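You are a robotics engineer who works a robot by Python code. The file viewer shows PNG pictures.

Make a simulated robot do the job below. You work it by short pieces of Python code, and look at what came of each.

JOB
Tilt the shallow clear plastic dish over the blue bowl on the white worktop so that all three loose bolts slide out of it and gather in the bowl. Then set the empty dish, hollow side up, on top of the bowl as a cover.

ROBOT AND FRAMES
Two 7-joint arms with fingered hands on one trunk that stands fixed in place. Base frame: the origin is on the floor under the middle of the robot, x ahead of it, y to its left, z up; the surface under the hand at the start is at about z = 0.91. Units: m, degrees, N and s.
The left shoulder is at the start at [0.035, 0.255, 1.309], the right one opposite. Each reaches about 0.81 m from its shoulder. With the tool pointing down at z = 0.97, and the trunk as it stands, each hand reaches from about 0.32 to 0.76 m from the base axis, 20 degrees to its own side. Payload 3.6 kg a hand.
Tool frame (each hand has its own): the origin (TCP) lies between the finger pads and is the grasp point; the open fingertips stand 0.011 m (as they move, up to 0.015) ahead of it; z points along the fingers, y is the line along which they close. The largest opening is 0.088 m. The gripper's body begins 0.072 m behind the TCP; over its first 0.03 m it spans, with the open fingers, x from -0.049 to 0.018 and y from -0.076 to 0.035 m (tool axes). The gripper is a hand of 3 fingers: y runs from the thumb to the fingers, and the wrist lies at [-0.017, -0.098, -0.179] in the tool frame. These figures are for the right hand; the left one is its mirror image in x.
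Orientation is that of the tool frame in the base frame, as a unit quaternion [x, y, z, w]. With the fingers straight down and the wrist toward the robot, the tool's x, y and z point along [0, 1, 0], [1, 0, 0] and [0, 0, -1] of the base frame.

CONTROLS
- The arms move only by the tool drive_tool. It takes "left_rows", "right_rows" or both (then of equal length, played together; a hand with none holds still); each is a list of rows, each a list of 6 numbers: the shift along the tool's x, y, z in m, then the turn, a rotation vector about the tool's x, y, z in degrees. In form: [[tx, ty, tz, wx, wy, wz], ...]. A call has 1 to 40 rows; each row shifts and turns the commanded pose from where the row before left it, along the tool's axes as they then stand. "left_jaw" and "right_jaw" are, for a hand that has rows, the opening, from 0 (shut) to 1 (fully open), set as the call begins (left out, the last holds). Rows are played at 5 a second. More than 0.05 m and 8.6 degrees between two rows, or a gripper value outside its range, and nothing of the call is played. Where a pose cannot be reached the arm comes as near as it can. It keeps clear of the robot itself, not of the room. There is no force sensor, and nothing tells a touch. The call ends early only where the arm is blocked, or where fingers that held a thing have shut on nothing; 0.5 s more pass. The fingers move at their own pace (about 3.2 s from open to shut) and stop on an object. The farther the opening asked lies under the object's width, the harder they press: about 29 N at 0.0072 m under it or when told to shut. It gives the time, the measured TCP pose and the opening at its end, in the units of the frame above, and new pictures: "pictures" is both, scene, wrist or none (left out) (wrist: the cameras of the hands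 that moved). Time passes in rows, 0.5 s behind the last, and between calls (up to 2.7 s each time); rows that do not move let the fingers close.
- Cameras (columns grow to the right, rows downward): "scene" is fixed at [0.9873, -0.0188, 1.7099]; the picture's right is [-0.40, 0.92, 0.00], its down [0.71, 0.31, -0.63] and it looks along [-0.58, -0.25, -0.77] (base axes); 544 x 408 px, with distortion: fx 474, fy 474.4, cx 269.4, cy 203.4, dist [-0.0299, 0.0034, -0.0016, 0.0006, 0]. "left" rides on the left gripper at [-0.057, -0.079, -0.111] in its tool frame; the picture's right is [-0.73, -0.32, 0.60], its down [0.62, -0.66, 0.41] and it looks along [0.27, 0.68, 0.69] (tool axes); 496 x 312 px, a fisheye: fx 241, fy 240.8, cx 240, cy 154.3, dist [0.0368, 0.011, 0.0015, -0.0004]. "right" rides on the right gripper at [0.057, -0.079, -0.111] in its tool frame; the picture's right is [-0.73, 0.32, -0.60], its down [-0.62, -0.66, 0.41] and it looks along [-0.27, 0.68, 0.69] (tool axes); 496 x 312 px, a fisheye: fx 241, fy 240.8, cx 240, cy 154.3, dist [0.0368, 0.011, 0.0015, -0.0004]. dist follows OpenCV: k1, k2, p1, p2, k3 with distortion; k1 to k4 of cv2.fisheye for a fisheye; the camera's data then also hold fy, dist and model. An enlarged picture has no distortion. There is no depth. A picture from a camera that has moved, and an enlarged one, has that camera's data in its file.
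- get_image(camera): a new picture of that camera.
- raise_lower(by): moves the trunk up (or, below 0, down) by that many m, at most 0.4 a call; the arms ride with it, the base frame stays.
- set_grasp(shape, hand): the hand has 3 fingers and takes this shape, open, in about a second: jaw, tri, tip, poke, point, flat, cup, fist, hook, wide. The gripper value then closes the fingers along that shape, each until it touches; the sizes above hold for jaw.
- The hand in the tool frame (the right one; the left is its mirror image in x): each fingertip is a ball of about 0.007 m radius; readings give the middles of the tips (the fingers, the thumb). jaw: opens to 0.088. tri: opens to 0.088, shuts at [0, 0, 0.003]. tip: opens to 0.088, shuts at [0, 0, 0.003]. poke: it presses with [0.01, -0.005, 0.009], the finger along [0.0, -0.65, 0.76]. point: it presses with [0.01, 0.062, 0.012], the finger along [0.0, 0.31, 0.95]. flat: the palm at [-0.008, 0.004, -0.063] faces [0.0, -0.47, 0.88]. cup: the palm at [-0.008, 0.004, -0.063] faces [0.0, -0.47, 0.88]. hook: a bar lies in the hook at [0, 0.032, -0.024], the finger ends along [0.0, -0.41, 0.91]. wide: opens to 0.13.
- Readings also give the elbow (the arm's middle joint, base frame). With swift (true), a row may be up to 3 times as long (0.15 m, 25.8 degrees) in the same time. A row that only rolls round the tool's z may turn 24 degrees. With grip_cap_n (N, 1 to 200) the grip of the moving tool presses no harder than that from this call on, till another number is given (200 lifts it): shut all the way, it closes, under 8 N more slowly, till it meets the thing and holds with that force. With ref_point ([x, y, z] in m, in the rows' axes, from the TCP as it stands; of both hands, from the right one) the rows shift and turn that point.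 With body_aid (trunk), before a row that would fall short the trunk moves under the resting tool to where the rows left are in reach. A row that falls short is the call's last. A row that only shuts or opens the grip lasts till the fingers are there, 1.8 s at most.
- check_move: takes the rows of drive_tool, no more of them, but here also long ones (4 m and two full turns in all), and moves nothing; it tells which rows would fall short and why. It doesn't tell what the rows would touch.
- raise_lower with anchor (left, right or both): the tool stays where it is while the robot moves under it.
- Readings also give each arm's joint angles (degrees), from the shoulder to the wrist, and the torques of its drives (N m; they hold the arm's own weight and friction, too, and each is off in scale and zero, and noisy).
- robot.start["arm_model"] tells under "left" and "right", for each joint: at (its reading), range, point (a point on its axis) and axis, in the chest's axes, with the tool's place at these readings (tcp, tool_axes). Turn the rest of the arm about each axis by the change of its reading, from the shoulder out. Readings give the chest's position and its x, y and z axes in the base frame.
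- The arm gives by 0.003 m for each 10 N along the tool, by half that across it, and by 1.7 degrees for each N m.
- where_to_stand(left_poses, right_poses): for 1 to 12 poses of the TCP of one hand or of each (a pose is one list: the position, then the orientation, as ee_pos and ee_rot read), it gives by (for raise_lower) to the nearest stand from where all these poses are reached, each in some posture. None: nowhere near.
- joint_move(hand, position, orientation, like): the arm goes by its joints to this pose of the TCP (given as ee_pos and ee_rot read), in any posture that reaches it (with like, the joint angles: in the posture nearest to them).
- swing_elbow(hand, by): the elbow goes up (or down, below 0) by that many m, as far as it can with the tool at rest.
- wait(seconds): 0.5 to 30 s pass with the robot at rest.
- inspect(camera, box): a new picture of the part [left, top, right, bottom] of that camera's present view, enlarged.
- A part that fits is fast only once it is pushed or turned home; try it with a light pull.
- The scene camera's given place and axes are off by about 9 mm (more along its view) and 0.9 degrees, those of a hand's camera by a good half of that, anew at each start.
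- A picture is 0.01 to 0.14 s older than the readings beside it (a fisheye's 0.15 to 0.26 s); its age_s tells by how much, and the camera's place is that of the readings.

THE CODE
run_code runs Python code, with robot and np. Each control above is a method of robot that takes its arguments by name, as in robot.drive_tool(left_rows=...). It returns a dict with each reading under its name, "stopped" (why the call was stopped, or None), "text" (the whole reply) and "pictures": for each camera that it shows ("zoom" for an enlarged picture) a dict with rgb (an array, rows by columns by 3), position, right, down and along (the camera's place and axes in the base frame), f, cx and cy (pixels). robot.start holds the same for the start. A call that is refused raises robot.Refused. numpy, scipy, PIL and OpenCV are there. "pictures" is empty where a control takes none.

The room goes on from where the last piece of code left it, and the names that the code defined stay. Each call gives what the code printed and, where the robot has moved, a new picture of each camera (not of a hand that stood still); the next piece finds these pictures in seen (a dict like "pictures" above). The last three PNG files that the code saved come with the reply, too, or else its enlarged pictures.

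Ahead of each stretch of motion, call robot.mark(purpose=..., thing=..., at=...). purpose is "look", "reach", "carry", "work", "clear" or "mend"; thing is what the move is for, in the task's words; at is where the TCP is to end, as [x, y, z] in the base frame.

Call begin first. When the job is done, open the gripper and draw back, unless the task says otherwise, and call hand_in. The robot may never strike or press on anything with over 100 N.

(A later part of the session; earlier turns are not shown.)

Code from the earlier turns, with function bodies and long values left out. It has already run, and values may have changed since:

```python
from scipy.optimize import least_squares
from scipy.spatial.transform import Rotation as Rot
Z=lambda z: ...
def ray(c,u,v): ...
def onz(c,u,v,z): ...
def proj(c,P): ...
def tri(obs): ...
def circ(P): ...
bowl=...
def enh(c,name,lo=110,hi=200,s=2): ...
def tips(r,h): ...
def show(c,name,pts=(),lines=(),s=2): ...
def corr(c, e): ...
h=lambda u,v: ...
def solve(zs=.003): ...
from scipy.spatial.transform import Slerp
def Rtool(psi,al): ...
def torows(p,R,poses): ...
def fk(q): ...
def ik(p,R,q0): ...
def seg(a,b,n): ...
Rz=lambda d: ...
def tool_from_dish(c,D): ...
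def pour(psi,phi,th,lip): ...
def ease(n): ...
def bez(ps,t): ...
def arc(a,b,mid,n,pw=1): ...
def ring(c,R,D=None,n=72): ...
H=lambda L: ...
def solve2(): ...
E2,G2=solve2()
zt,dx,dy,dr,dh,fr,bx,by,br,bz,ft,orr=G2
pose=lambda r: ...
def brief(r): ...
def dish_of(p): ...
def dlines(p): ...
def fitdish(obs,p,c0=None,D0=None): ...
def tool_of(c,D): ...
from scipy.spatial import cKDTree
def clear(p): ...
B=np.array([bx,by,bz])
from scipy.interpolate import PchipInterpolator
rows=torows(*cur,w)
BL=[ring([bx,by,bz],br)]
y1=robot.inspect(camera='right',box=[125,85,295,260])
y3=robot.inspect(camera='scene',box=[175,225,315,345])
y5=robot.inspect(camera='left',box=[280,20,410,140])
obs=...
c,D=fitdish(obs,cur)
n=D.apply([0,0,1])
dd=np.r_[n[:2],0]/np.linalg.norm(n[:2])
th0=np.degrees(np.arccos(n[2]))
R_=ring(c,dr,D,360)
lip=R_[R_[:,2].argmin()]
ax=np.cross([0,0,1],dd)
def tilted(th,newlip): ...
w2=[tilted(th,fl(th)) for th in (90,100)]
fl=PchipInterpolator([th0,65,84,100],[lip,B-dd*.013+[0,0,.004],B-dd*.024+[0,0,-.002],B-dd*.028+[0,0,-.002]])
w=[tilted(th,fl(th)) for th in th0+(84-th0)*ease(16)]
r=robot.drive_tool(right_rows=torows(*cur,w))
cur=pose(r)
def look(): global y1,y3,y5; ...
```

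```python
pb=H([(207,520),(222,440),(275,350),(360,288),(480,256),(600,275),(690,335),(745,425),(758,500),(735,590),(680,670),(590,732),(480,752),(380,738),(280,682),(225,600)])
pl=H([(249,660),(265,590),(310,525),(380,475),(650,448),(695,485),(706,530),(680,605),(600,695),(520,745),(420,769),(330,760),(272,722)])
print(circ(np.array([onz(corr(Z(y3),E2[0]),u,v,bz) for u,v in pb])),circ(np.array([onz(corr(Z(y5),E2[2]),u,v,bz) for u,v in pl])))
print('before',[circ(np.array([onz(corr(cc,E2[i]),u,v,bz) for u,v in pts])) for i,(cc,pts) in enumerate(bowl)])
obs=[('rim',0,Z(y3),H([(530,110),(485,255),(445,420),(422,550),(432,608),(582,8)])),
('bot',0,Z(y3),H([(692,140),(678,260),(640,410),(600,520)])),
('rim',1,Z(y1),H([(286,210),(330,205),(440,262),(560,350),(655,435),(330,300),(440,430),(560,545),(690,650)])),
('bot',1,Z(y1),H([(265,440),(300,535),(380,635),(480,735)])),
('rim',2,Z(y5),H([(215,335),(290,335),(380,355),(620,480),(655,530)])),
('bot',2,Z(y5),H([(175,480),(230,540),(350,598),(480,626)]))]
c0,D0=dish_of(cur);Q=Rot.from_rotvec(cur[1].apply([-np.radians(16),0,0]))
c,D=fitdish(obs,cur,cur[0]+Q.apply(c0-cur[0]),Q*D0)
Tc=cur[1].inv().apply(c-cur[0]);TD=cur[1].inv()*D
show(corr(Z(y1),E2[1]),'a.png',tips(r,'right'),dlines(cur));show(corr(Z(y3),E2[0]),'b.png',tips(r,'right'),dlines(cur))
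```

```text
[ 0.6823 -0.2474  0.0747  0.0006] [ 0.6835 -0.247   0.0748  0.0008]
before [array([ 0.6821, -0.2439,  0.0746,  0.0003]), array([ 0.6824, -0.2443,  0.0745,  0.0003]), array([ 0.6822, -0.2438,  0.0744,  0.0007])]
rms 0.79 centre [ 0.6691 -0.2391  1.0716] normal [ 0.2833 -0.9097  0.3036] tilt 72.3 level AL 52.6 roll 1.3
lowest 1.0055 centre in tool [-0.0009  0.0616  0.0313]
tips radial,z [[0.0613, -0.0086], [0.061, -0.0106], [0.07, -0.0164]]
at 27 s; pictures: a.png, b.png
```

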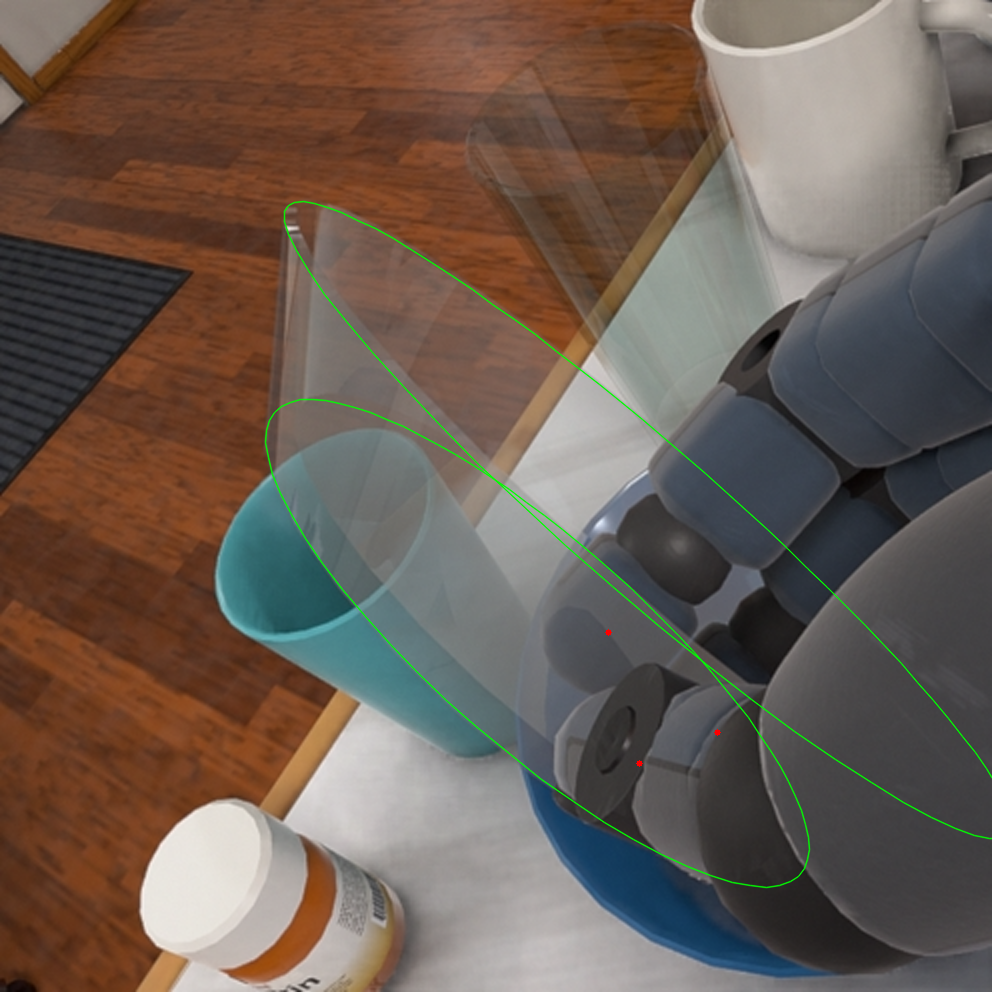

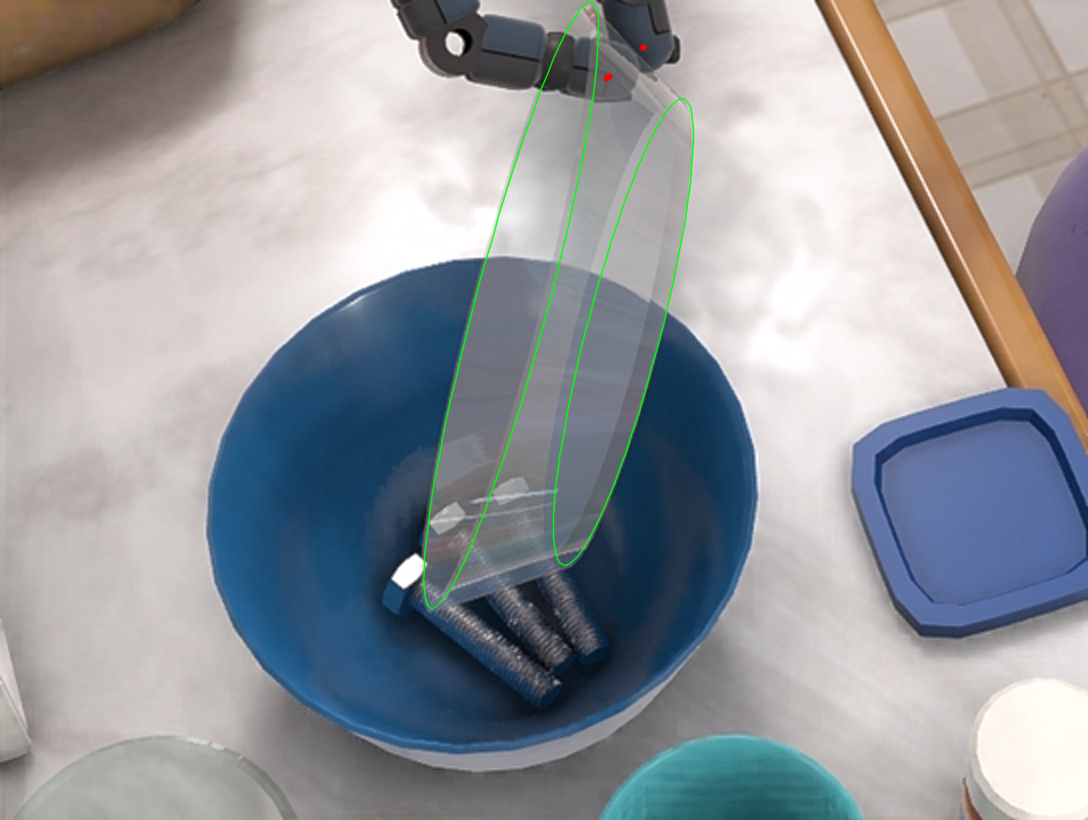

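```python
bx,by=.6828,-.2472;B=np.array([bx,by,bz]);BL=[ring(B,br)]
bowlpts=np.vstack([ring([bx,by,bz-d],R_,None,120) for d,R_ in ((0,.0746),(0,.072),(.005,.0705),(.01,.069),(.02,.066))]);BT=cKDTree(bowlpts)
t=tool_of(B+[0,0,.052],Rz(0));tgt=(t[0],Rot.from_euler('y',-6,degrees=True)*t[1])
w=arc(cur,tgt,[],14)
print(tgt[0],tgt[1].as_matrix(),np.min([clear(p) for p in w],0),max(np.linalg.norm(x[3:]) for x in torows(*cur,w)))
ck=robot.check_move(right_rows=torows(*cur,w))['text'];print(ck)
if ck.startswith('every'):
    robot.mark(purpose='carry',thing='empty clear plastic dish onto the blue bowl',at=[float(tgt[0][0]),float(tgt[0][1]),1.0])
    r=robot.drive_tool(right_rows=torows(*cur,w));brief(r);cur=pose(r);look()
```

```text
[ 0.6149 -0.2456  1.0257] [[ 0.0032  0.7262  0.6875]
 [ 0.9997 -0.0181  0.0144]
 [ 0.0229  0.6873 -0.726 ]] [0.0257 0.0359 0.033  0.0899 0.0606] 7.316967784025024
every row is in reach
right fingertips at the last pose, as now bent (base frame): [[0.621, -0.236, 1.031], [0.622, -0.256, 1.031], [0.613, -0.246, 1.023]]
{'stopped': None, 'time_s': 29.9, 'right_ee_pos': [0.6136, -0.246, 1.0256], 'right_ee_rot': [0.661, 0.654, 0.268, 0.254], 'right_opening': 0.0022, 'right_fingertips': [[0.0103, 0.0084, 0.0017], [-0.0098, 0.0073, 0.0028], [-0.0003, -0.004, 0.0018]], 'right_joint angles': [28.7, 35.3, -39.7, 97.5, -23.7, -39.4, 69.3], 'right_joint torques': [10.56, 3.22, 4.16, 3.89, -0.57, 0.28, 0.14]}
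at 30 s; pictures: scene, right, a.png, b.png, c.png
```

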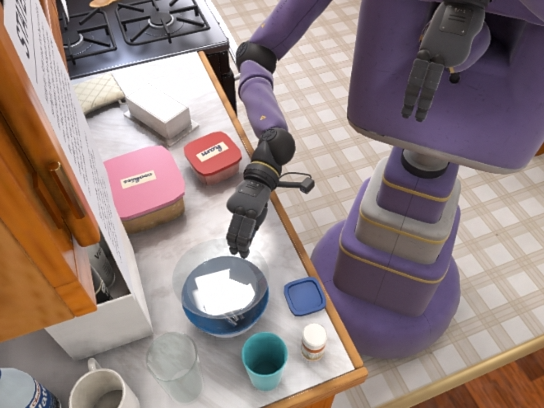

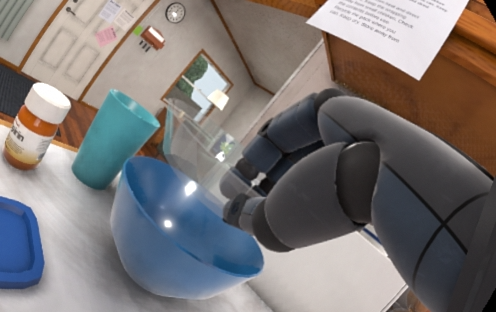

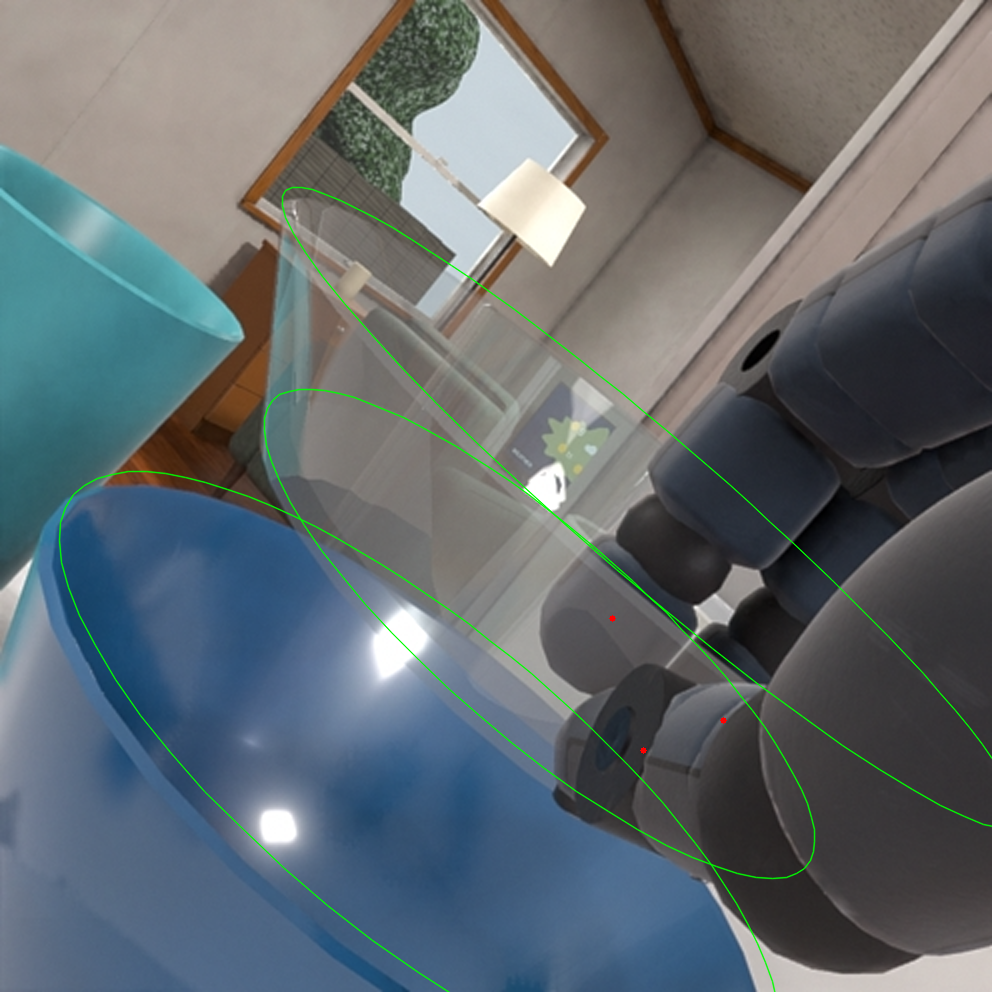

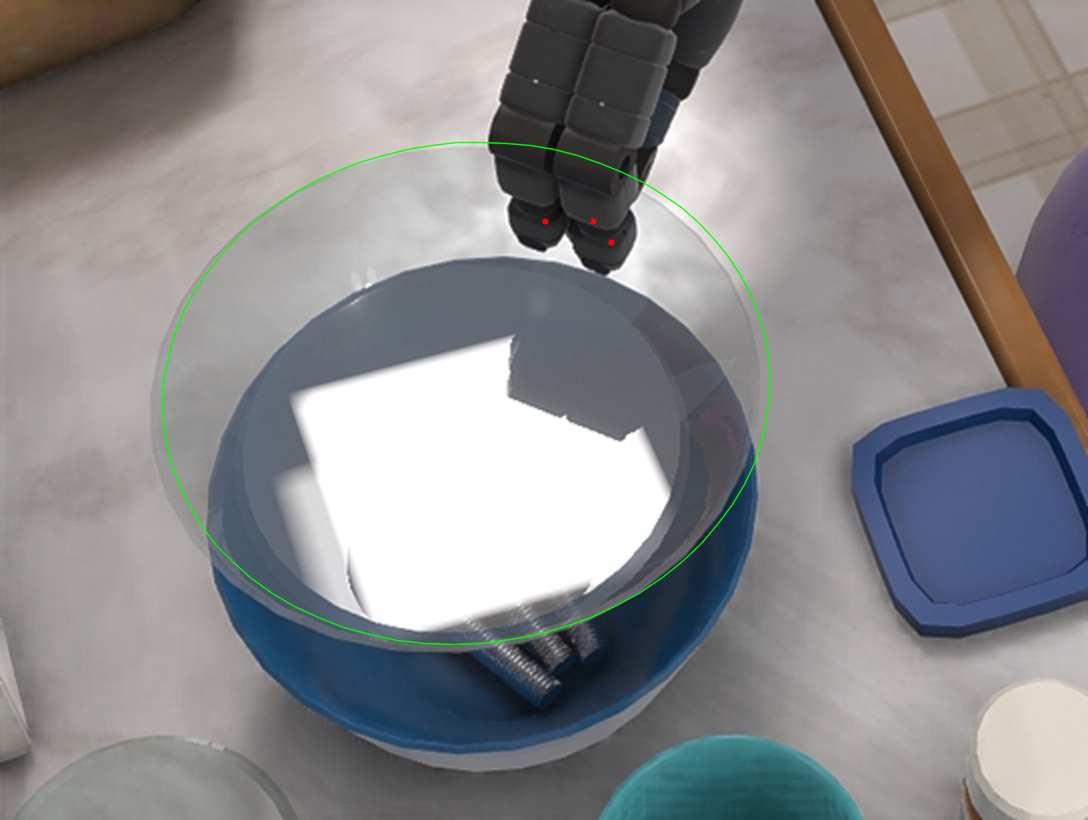

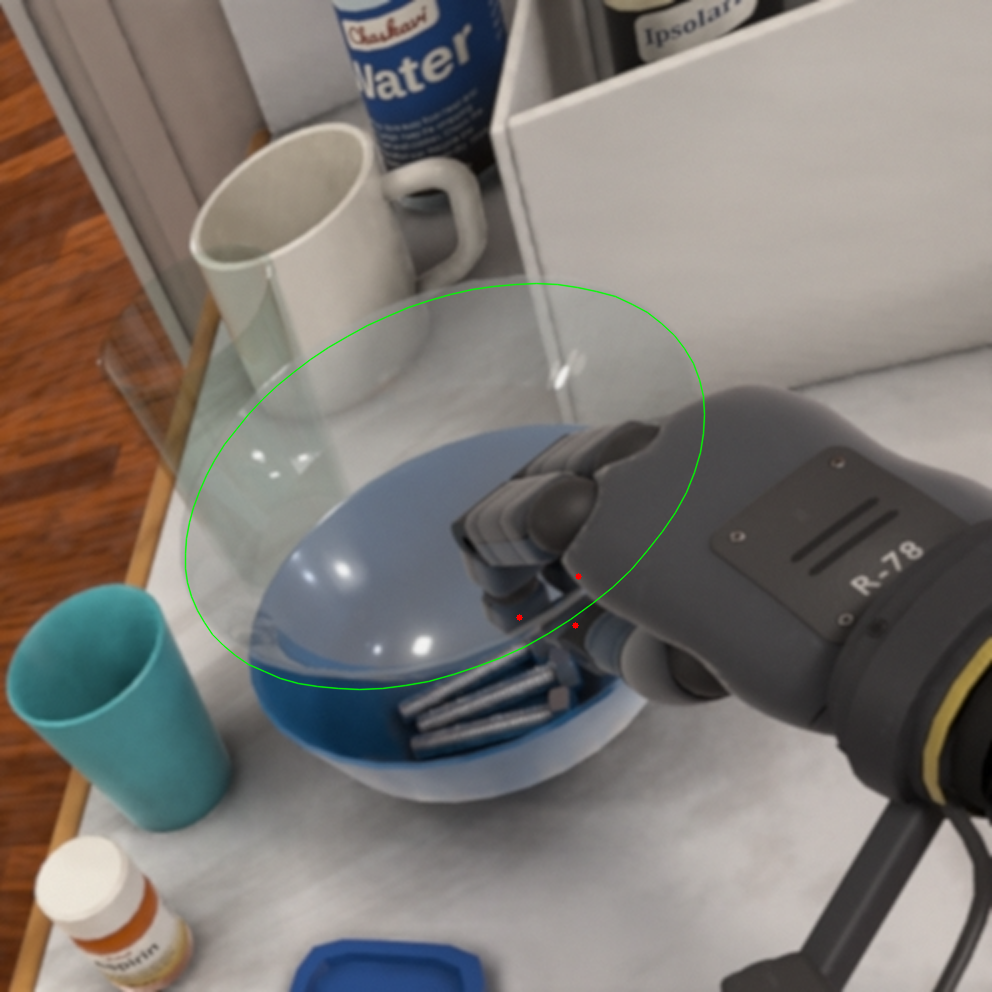

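```python
y6=robot.inspect(camera='right',box=[105,90,280,305])
enh(Z(y6),'a.png',30,210);enh(Z(y3),'b.png',90,240);enh(Z(y5),'c.png',90,220)
```

```text
at 30 s; pictures: a.png, b.png, c.png
```

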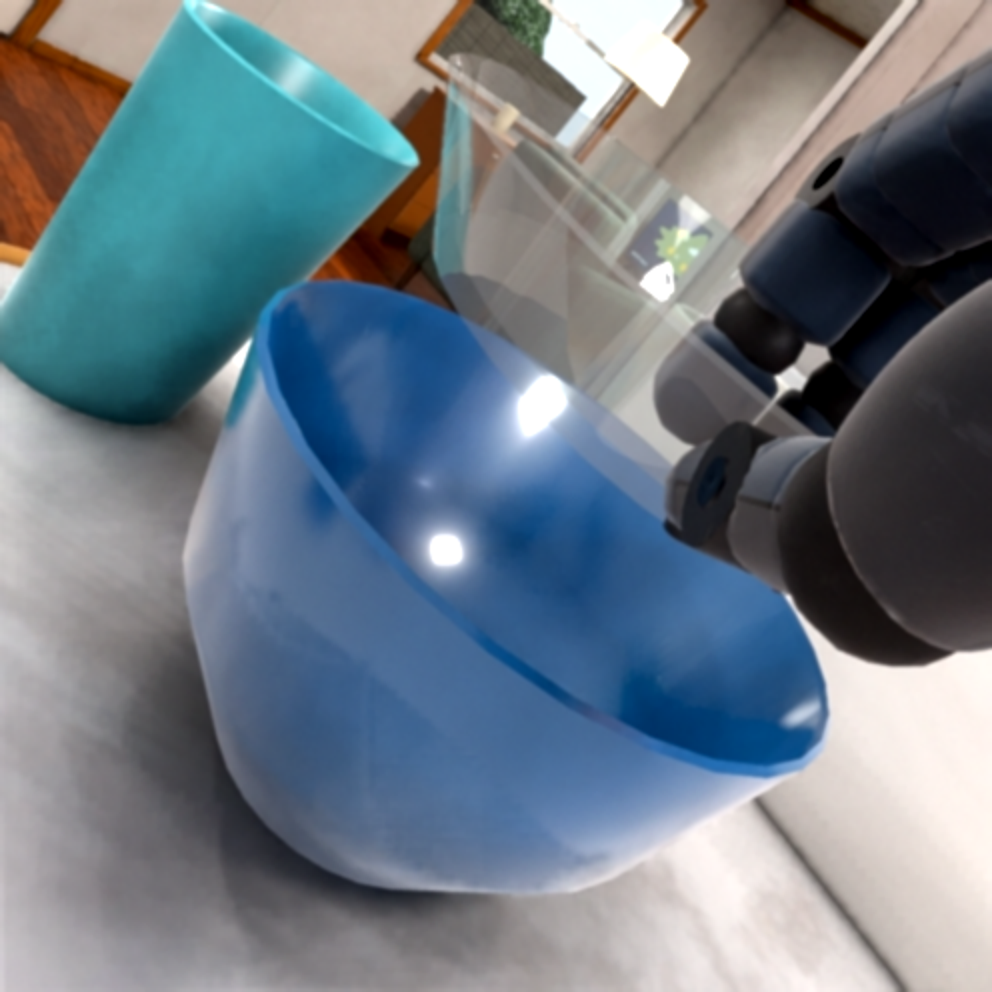

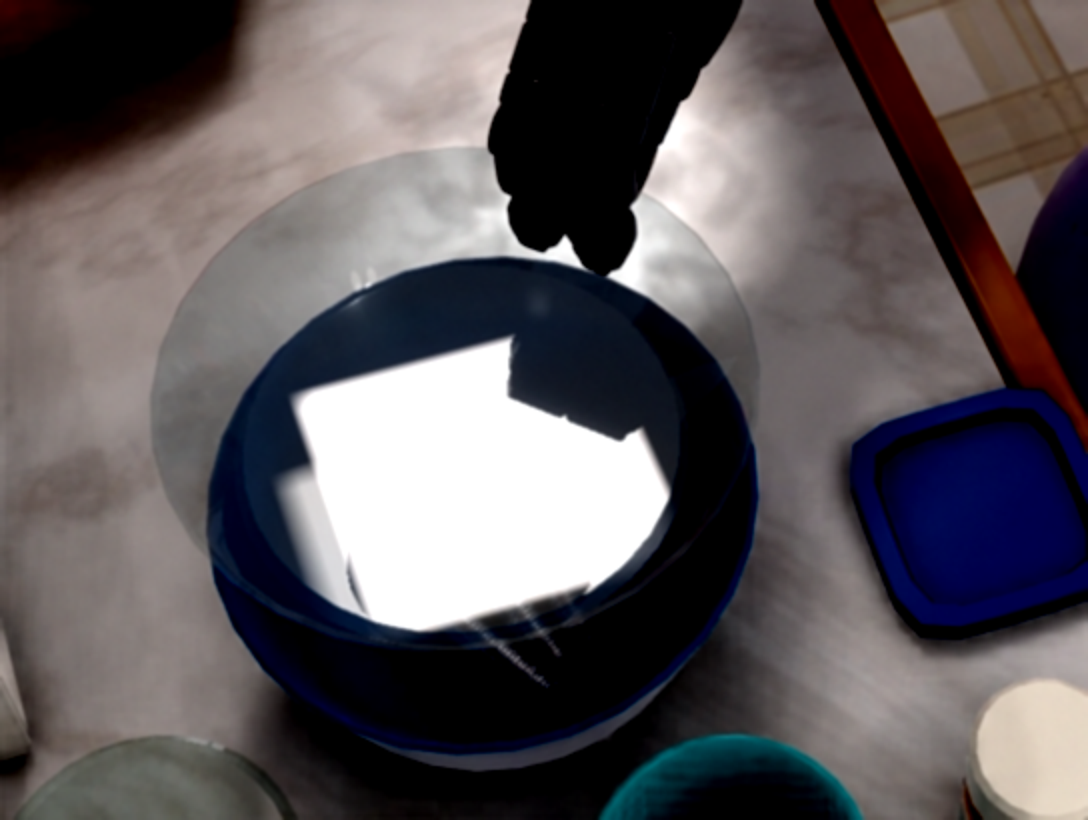

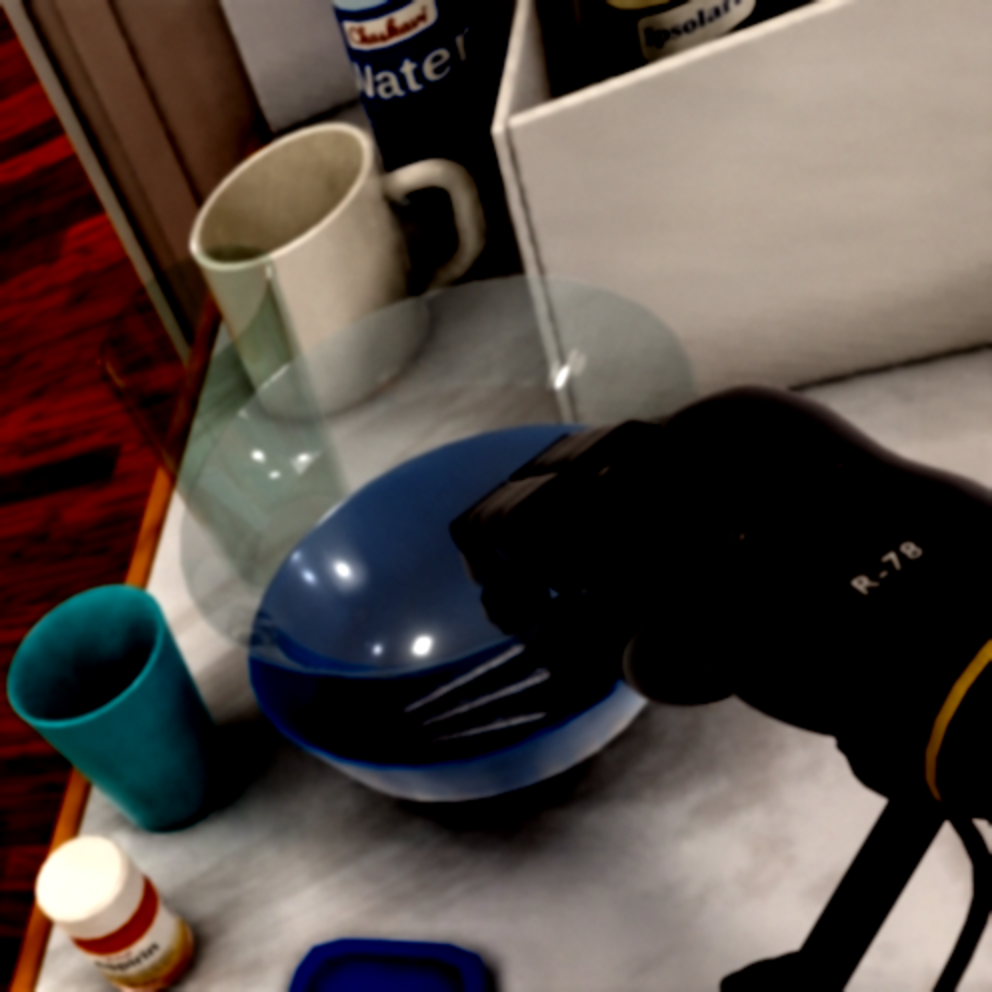

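```python
outer=H([(283,288),(258,320),(262,380),(305,465),(385,565),(480,648),(580,710),(680,760),(760,778),(808,763),(830,715),(815,650),(320,280),(400,292),(480,328)])
inner=H([(270,335),(283,400),(340,490),(430,588),(600,708),(700,754),(765,765),(805,752)])
c6=corr(Z(y6),E2[1])
f=lambda x,pts,R_:[(np.linalg.norm(onz(c6,u,v,x[2])[:2]-x[:2])-R_)*1000 for u,v in pts]
s=least_squares(f,B,args=(outer,br),x_scale=.01);print('bowl by wrist',s.x,s.x-B,s.fun.round(1),'inner',np.round(f(s.x,inner,br),1))
def shifted(cam,d):
    cam=dict(cam);cam['position']=cam['position']+d;return cam
obs=[('rim',0,Z(y3),H([(150,410),(165,330),(220,250),(310,185),(420,150),(650,197),(715,255),(750,325),(760,390),(730,510),(650,595),(540,643),(440,650),(320,630),(215,560),(168,485)])),
('rim',2,Z(y5),H([(181,545),(195,605),(245,650),(350,677),(450,665),(195,470),(250,400),(330,335),(430,290),(520,276),(610,288),(670,330),(694,385)]))]
c,D=fitdish(obs,cur)
obs2=obs+[('rim',1,shifted(Z(y6),B-s.x),H([(447,62),(470,53),(530,82),(690,197),(750,248),(480,125),(560,220),(690,332),(775,405)])),('bot',1,shifted(Z(y6),B-s.x),H([(434,250),(470,335),(530,405),(600,472),(660,518)]))]
c,D=fitdish(obs2,cur)
```

```text
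bowl by wrist [ 0.6809 -0.2461  0.9832] [-0.0019  0.0011 -0.003 ] [-0.4 -0.4 -0.2  0.1  0.9  0.7 -0.6 -0.   0.2 -0.4 -0.5  0.3 -0.7  0.7  0.3] inner [-3.  -2.9 -3.3 -3.  -3.6 -2.8 -2.3 -2.3]
rms 0.66 centre [ 0.6834 -0.2482  1.0465] normal [-0.102   0.0032  0.9948] tilt 5.9 level AL 52.6 roll 1.4
lowest 1.011 centre in tool [-0.0016  0.0652  0.0326]
tips radial,z [[0.065, -0.0097], [0.0646, -0.0117], [0.0737, -0.0176]]
rms 0.65 centre [ 0.6834 -0.2484  1.0463] normal [-0.0971  0.0005  0.9953] tilt 5.6 level AL 52.3 roll 1.3
lowest 1.011 centre in tool [-0.0018  0.065   0.0328]
tips radial,z [[0.065, -0.0098], [0.0645, -0.0118], [0.0736, -0.0177]]
at 30 s; pictures: none, as the robot has not moved
```

```python
Tc=cur[1].inv().apply(c-cur[0]);TD=cur[1].inv()*D
u=c-cur[0];yaw=np.degrees(np.arctan2(u[1],u[0]));print(yaw,D.as_euler('ZYX',degrees=True))
yd=D.as_euler('ZYX',degrees=True)[0]
Q=Rot.from_euler('y',5.8,degrees=True);Dt=Q*Rz(yd)
ct=B+[-.0712,0,0]-Q.apply([-.0646,0,-.022]);print('centre',ct-B,'far rim',ct+Q.apply([dr,0,0])-B)
tgt=tool_of(ct,Dt)
sl=Slerp([0,1],Rot.concatenate([cur[1],tgt[1]]))
w=[(cur[0]+(tgt[0]-cur[0])*np.array([min(1,t*1.3),min(1,t*1.3),t]),sl(min(1,t*1.15))) for t in ease(10)]
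ck=robot.check_move(right_rows=torows(*cur,w))['text'];print(ck,tgt[0])
if ck.startswith('every'):
    robot.mark(purpose='carry',thing='empty clear plastic dish onto the blue bowl',at=[float(v) for v in tgt[0]])
    r=robot.drive_tool(right_rows=torows(*cur,w));brief(r);cur=pose(r)
def look2():
    global y1,y3,y5
    y1=robot.inspect(camera='right',box=[140,80,300,260]);y3=robot.inspect(camera='scene',box=[165,240,290,345]);y5=robot.inspect(camera='left',box=[305,45,400,135])
    show(Z(y1),'a.png');show(Z(y3),'b.png');show(Z(y5),'c.png')
look2()
```

```text
-1.9642708808982985 [ 0.0833 -5.5697 -0.0395]
centre [-0.0047  0.      0.0154] far rim [0.0725 0.     0.0075]
every row is in reach
right fingertips at the last pose, as now bent (base frame): [[0.614, -0.235, 0.999], [0.614, -0.255, 0.999], [0.604, -0.245, 0.993]] [ 0.6056 -0.2448  0.9952]
{'stopped': None, 'time_s': 32.1, 'right_ee_pos': [0.6062, -0.2451, 1.0001], 'right_ee_rot': [0.683, 0.675, 0.203, 0.188], 'right_opening': 0.0022, 'right_fingertips': [[0.0103, 0.0084, 0.0017], [-0.0098, 0.0073, 0.0028], [-0.0003, -0.004, 0.0018]], 'right_joint angles': [33.8, 37.6, -45.5, 96.8, -7.7, -45.7, 62.7], 'right_joint torques': [7.94, 2.96, 3.33, 1.63, -0.25, 0.15, 0.17]}
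at 32 s; pictures: scene, right, a.png, b.png, c.png
```

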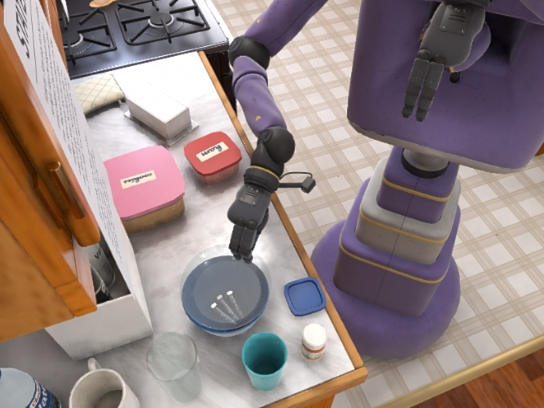

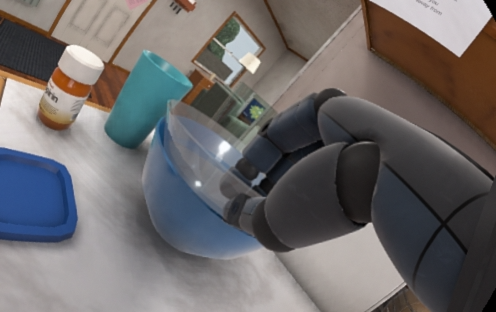

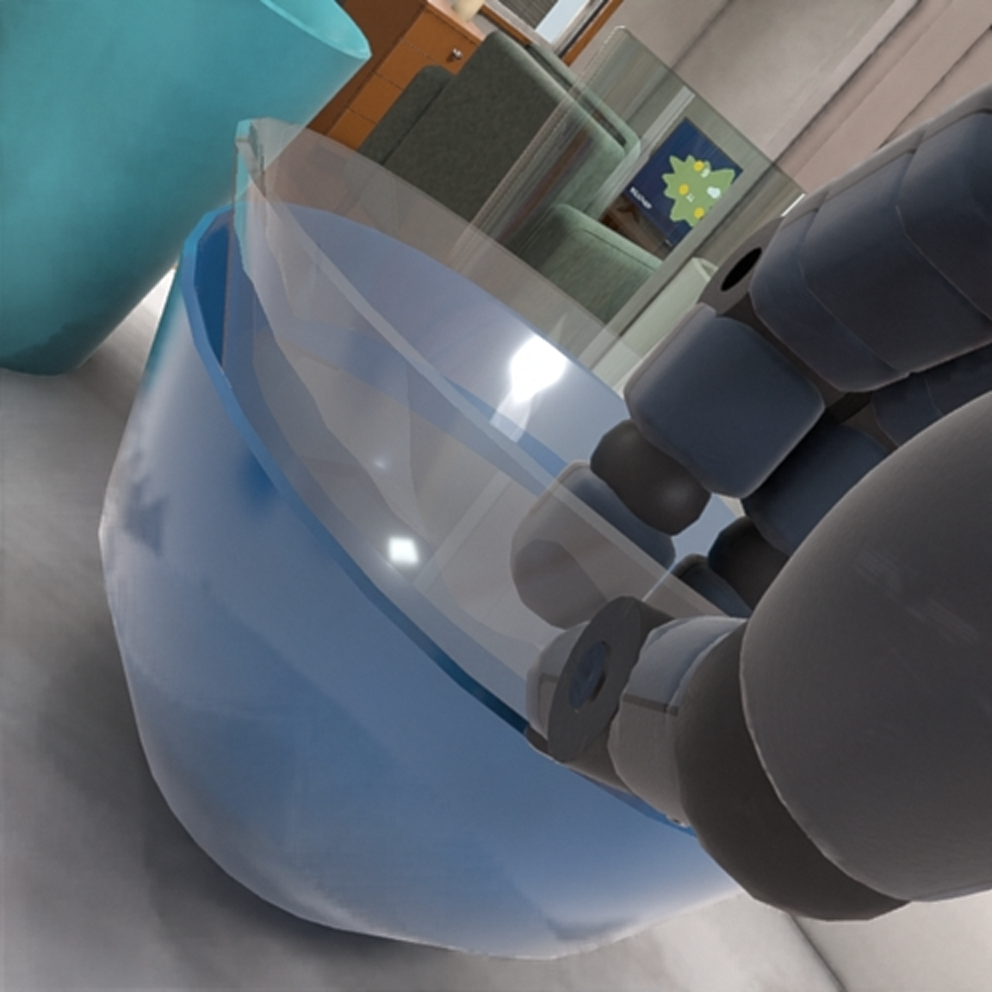

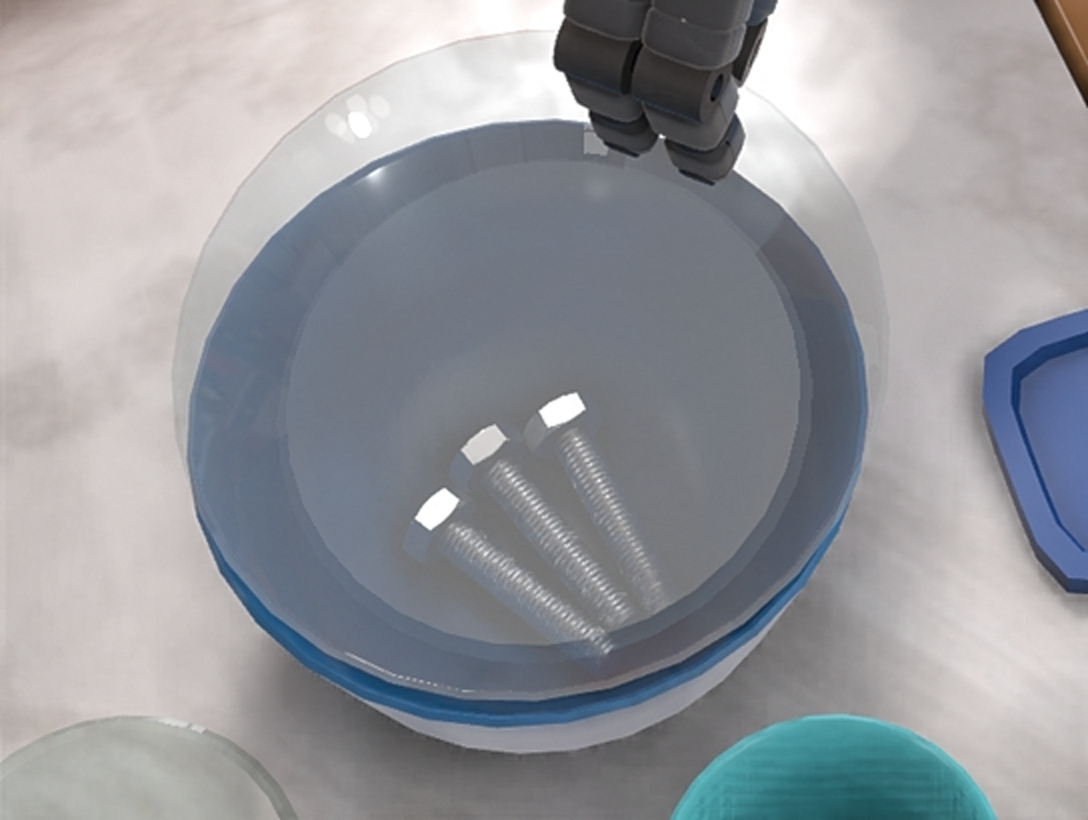

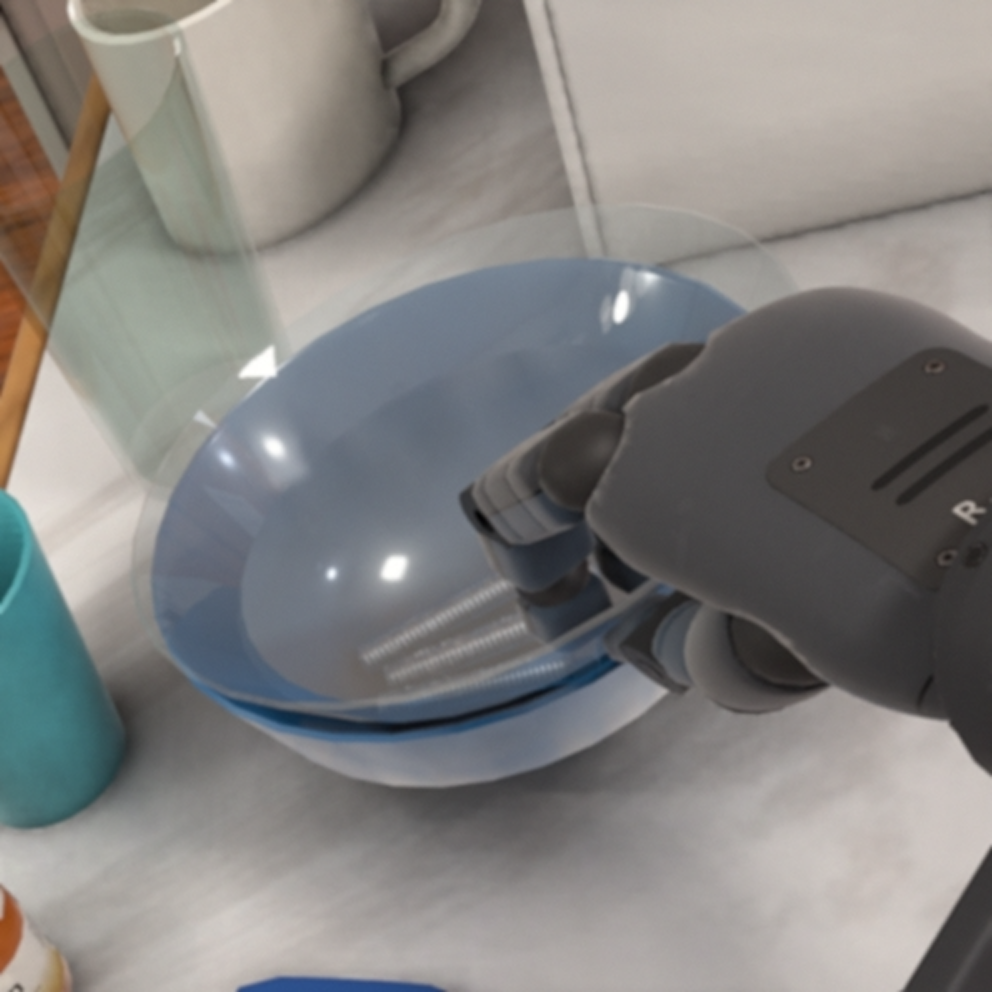

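```python
pb=H([(188,450),(205,340),(270,240),(360,168),(480,126),(560,119),(800,225),(850,310),(867,400),(845,520),(780,615),(680,692),(540,724),(400,710),(290,652),(215,560)])
print('bowl',circ(np.array([onz(corr(Z(y3),E2[0]),u,v,bz) for u,v in pb])))
pl=H([(152,580),(170,495),(230,410),(320,337),(430,284),(560,258),(660,267),(740,305),(560,695),(440,735),(340,741),(240,717),(180,665)])
print('bowl',circ(np.array([onz(corr(Z(y5),E2[2]),u,v,bz) for u,v in pl])))
obs=[('rim',0,Z(y3),H([(172,380),(195,270),(250,175),(340,95),(440,48),(540,30),(790,125),(855,205),(888,310),(878,410),(835,520),(750,620),(660,675),(540,701),(420,692),(310,642),(225,560)])),
('floor',0,Z(y3),H([(286,420),(320,290),(410,198),(550,160),(740,225),(800,380),(765,520),(660,615),(540,645),(400,610),(315,520)])),
('rim',2,Z(y5),H([(133,560),(150,480),(300,320),(450,238),(560,208),(640,203),(730,225),(795,280),(200,685),(320,718),(450,705),(560,655)]))]
c,D=fitdish(obs,cur);print(c-B,'near',c+D.apply([-dr,0,0])-B,'far',c+D.apply([dr,0,0])-B)
c6=corr(Z(y1),E2[1]);outer=H([(205,215),(180,265),(192,340),(250,455),(340,575),(460,688),(525,735),(690,835),(300,204),(420,250),(560,350),(735,508)])
s=least_squares(f,B,args=(outer,br),x_scale=.01);print('bowl by wrist',s.x-B,s.fun.round(1));print('tips rel',tips(r,'right')-s.x)
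obs2=obs+[('rim',1,shifted(Z(y1),B-s.x),H([(236,125),(262,117),(340,145),(460,215),(600,320),(255,205),(330,305),(440,420),(560,520),(660,600)]))]
c,D=fitdish(obs2,cur);print(c-B,'near',c+D.apply([-dr,0,0])-B,'far',c+D.apply([dr,0,0])-B)
```

```text
bowl [ 0.6807 -0.2477  0.0745  0.0005]
bowl [ 0.683  -0.2466  0.0754  0.0005]
rms 0.93 centre [ 0.6763 -0.247   1.0059] normal [0.0805 0.0316 0.9963] tilt 5.0 level AL 53.3 roll 3.2
lowest 0.9713 centre in tool [-0.0014  0.0625  0.0324]
tips radial,z [[0.0629, -0.0071], [0.0624, -0.0098], [0.0716, -0.0152]]
[-0.0065  0.0002  0.0196] near [-0.0838 -0.      0.0259] far [0.0709 0.0005 0.0134]
bowl by wrist [-0.0146  0.0014  0.0034] [-1.5 -0.9 -0.1  0.9  1.8  0.9 -0.3 -1.9 -0.5  2.4 -1.6  0.5]
tips rel [[-0.0539  0.0109  0.0136]
 [-0.0544 -0.0092  0.0117]
 [-0.0644  0.0005  0.0067]]
rms 0.95 centre [ 0.6762 -0.2473  1.0051] normal [0.0806 0.0369 0.9961] tilt 5.1 level AL 53.3 roll 3.5
lowest 0.9704 centre in tool [-0.0017  0.062   0.0329]
tips radial,z [[0.0628, -0.0063], [0.0623, -0.0091], [0.0715, -0.0144]]
[-0.0066 -0.0001  0.0189] near [-0.0839 -0.0003  0.0251] far [0.0707 0.0002 0.0126]
at 32 s; pictures: none, as the robot has not moved
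```

```python
a3=robot.inspect(camera='scene',box=[165,240,290,345]);a5=robot.inspect(camera='left',box=[315,55,395,130]);a1=robot.inspect(camera='right',box=[195,165,275,245])
show(corr(Z(a3),E2[0]),'a.png',[],BL);show(corr(Z(a5),E2[2]),'b.png',tips(r,'right'),BL);show(corr(Z(a1),E2[1]),'c.png',tips(r,'right'),BL)
```

```text
at 32 s; pictures: a.png, b.png, c.png
```

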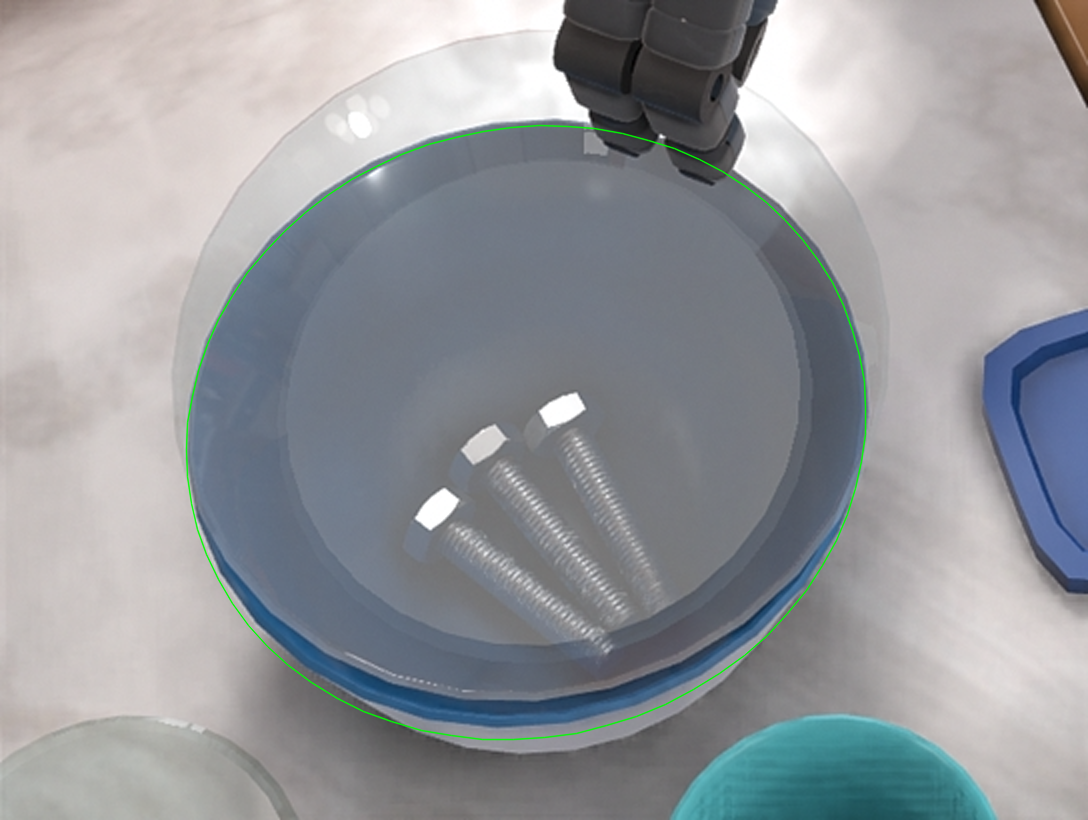

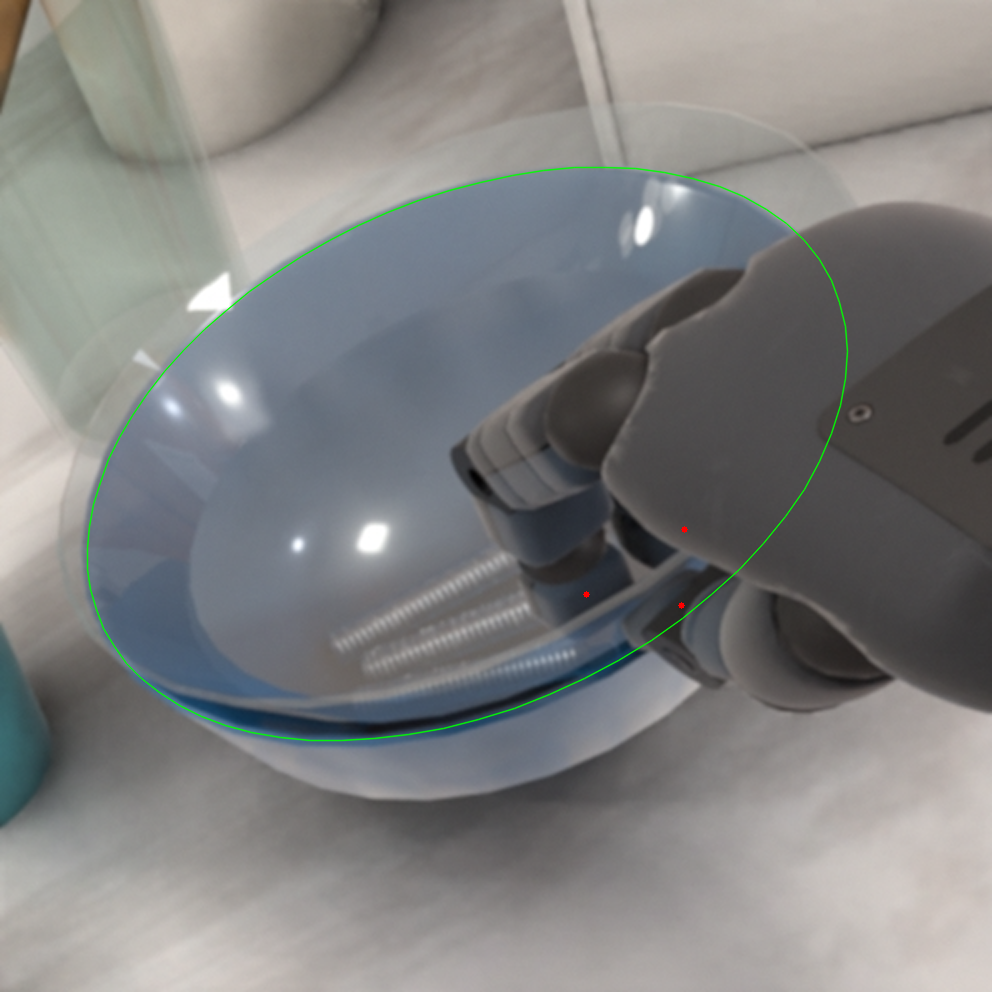

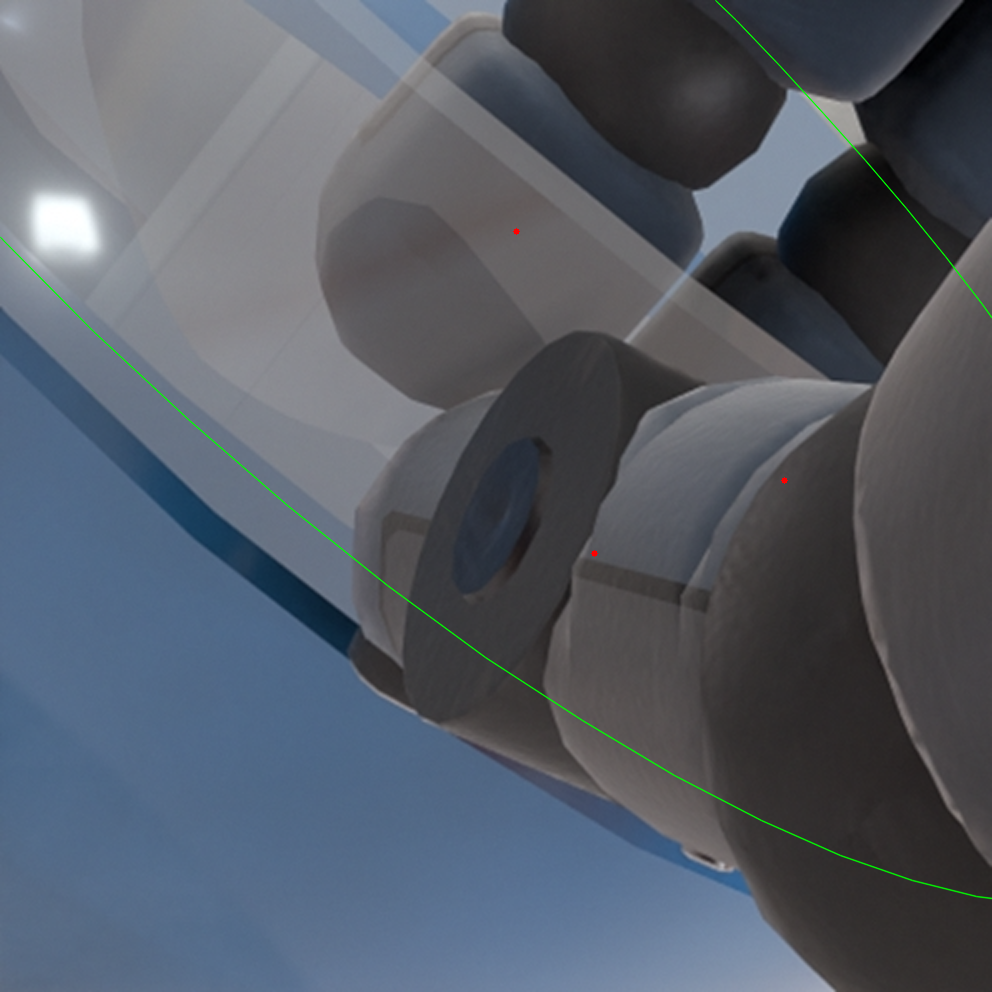

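```python
t1_=(cur[0]+[.003,0,.003],cur[1]);t2_=(t1_[0]+[-.001,0,.003],cur[1])
robot.mark(purpose='carry',thing='empty clear plastic dish onto the blue bowl',at=[float(v) for v in t2_[0]])
r=robot.drive_tool(right_rows=torows(*cur,seg(cur,t1_,2)));brief(r)
r=robot.drive_tool(right_rows=torows(*t1_,seg(t1_,t2_,3)),right_jaw=.14);brief(r);cur=pose(r)
look2()
```

```text
{'stopped': None, 'time_s': 33.0, 'right_ee_pos': [0.6086, -0.2451, 0.9997], 'right_ee_rot': [0.683, 0.676, 0.204, 0.187], 'right_opening': 0.0022, 'right_fingertips': [[0.0103, 0.0084, 0.0017], [-0.0098, 0.0073, 0.0028], [-0.0003, -0.004, 0.0018]], 'right_joint angles': [34.4, 37.4, -45.6, 96.1, -7.1, -45.6, 62.3], 'right_joint torques': [10.01, 3.65, 4.95, 3.25, -0.67, 0.39, 0.25]}
{'stopped': None, 'time_s': 34.8, 'right_ee_pos': [0.6084, -0.2452, 1.0016], 'right_ee_rot': [0.683, 0.676, 0.203, 0.188], 'right_opening': 0.01, 'right_fingertips': [[0.0106, 0.0126, 0.0034], [-0.0094, 0.0123, 0.0029], [-0.0001, -0.0141, 0.0035]], 'right_joint angles': [34.2, 37.7, -45.4, 96.7, -7.0, -45.9, 62.3], 'right_joint torques': [9.98, 3.52, 4.7, 2.87, -0.55, 0.42, 0.21]}
at 35 s; pictures: scene, right, a.png, b.png, c.png
```

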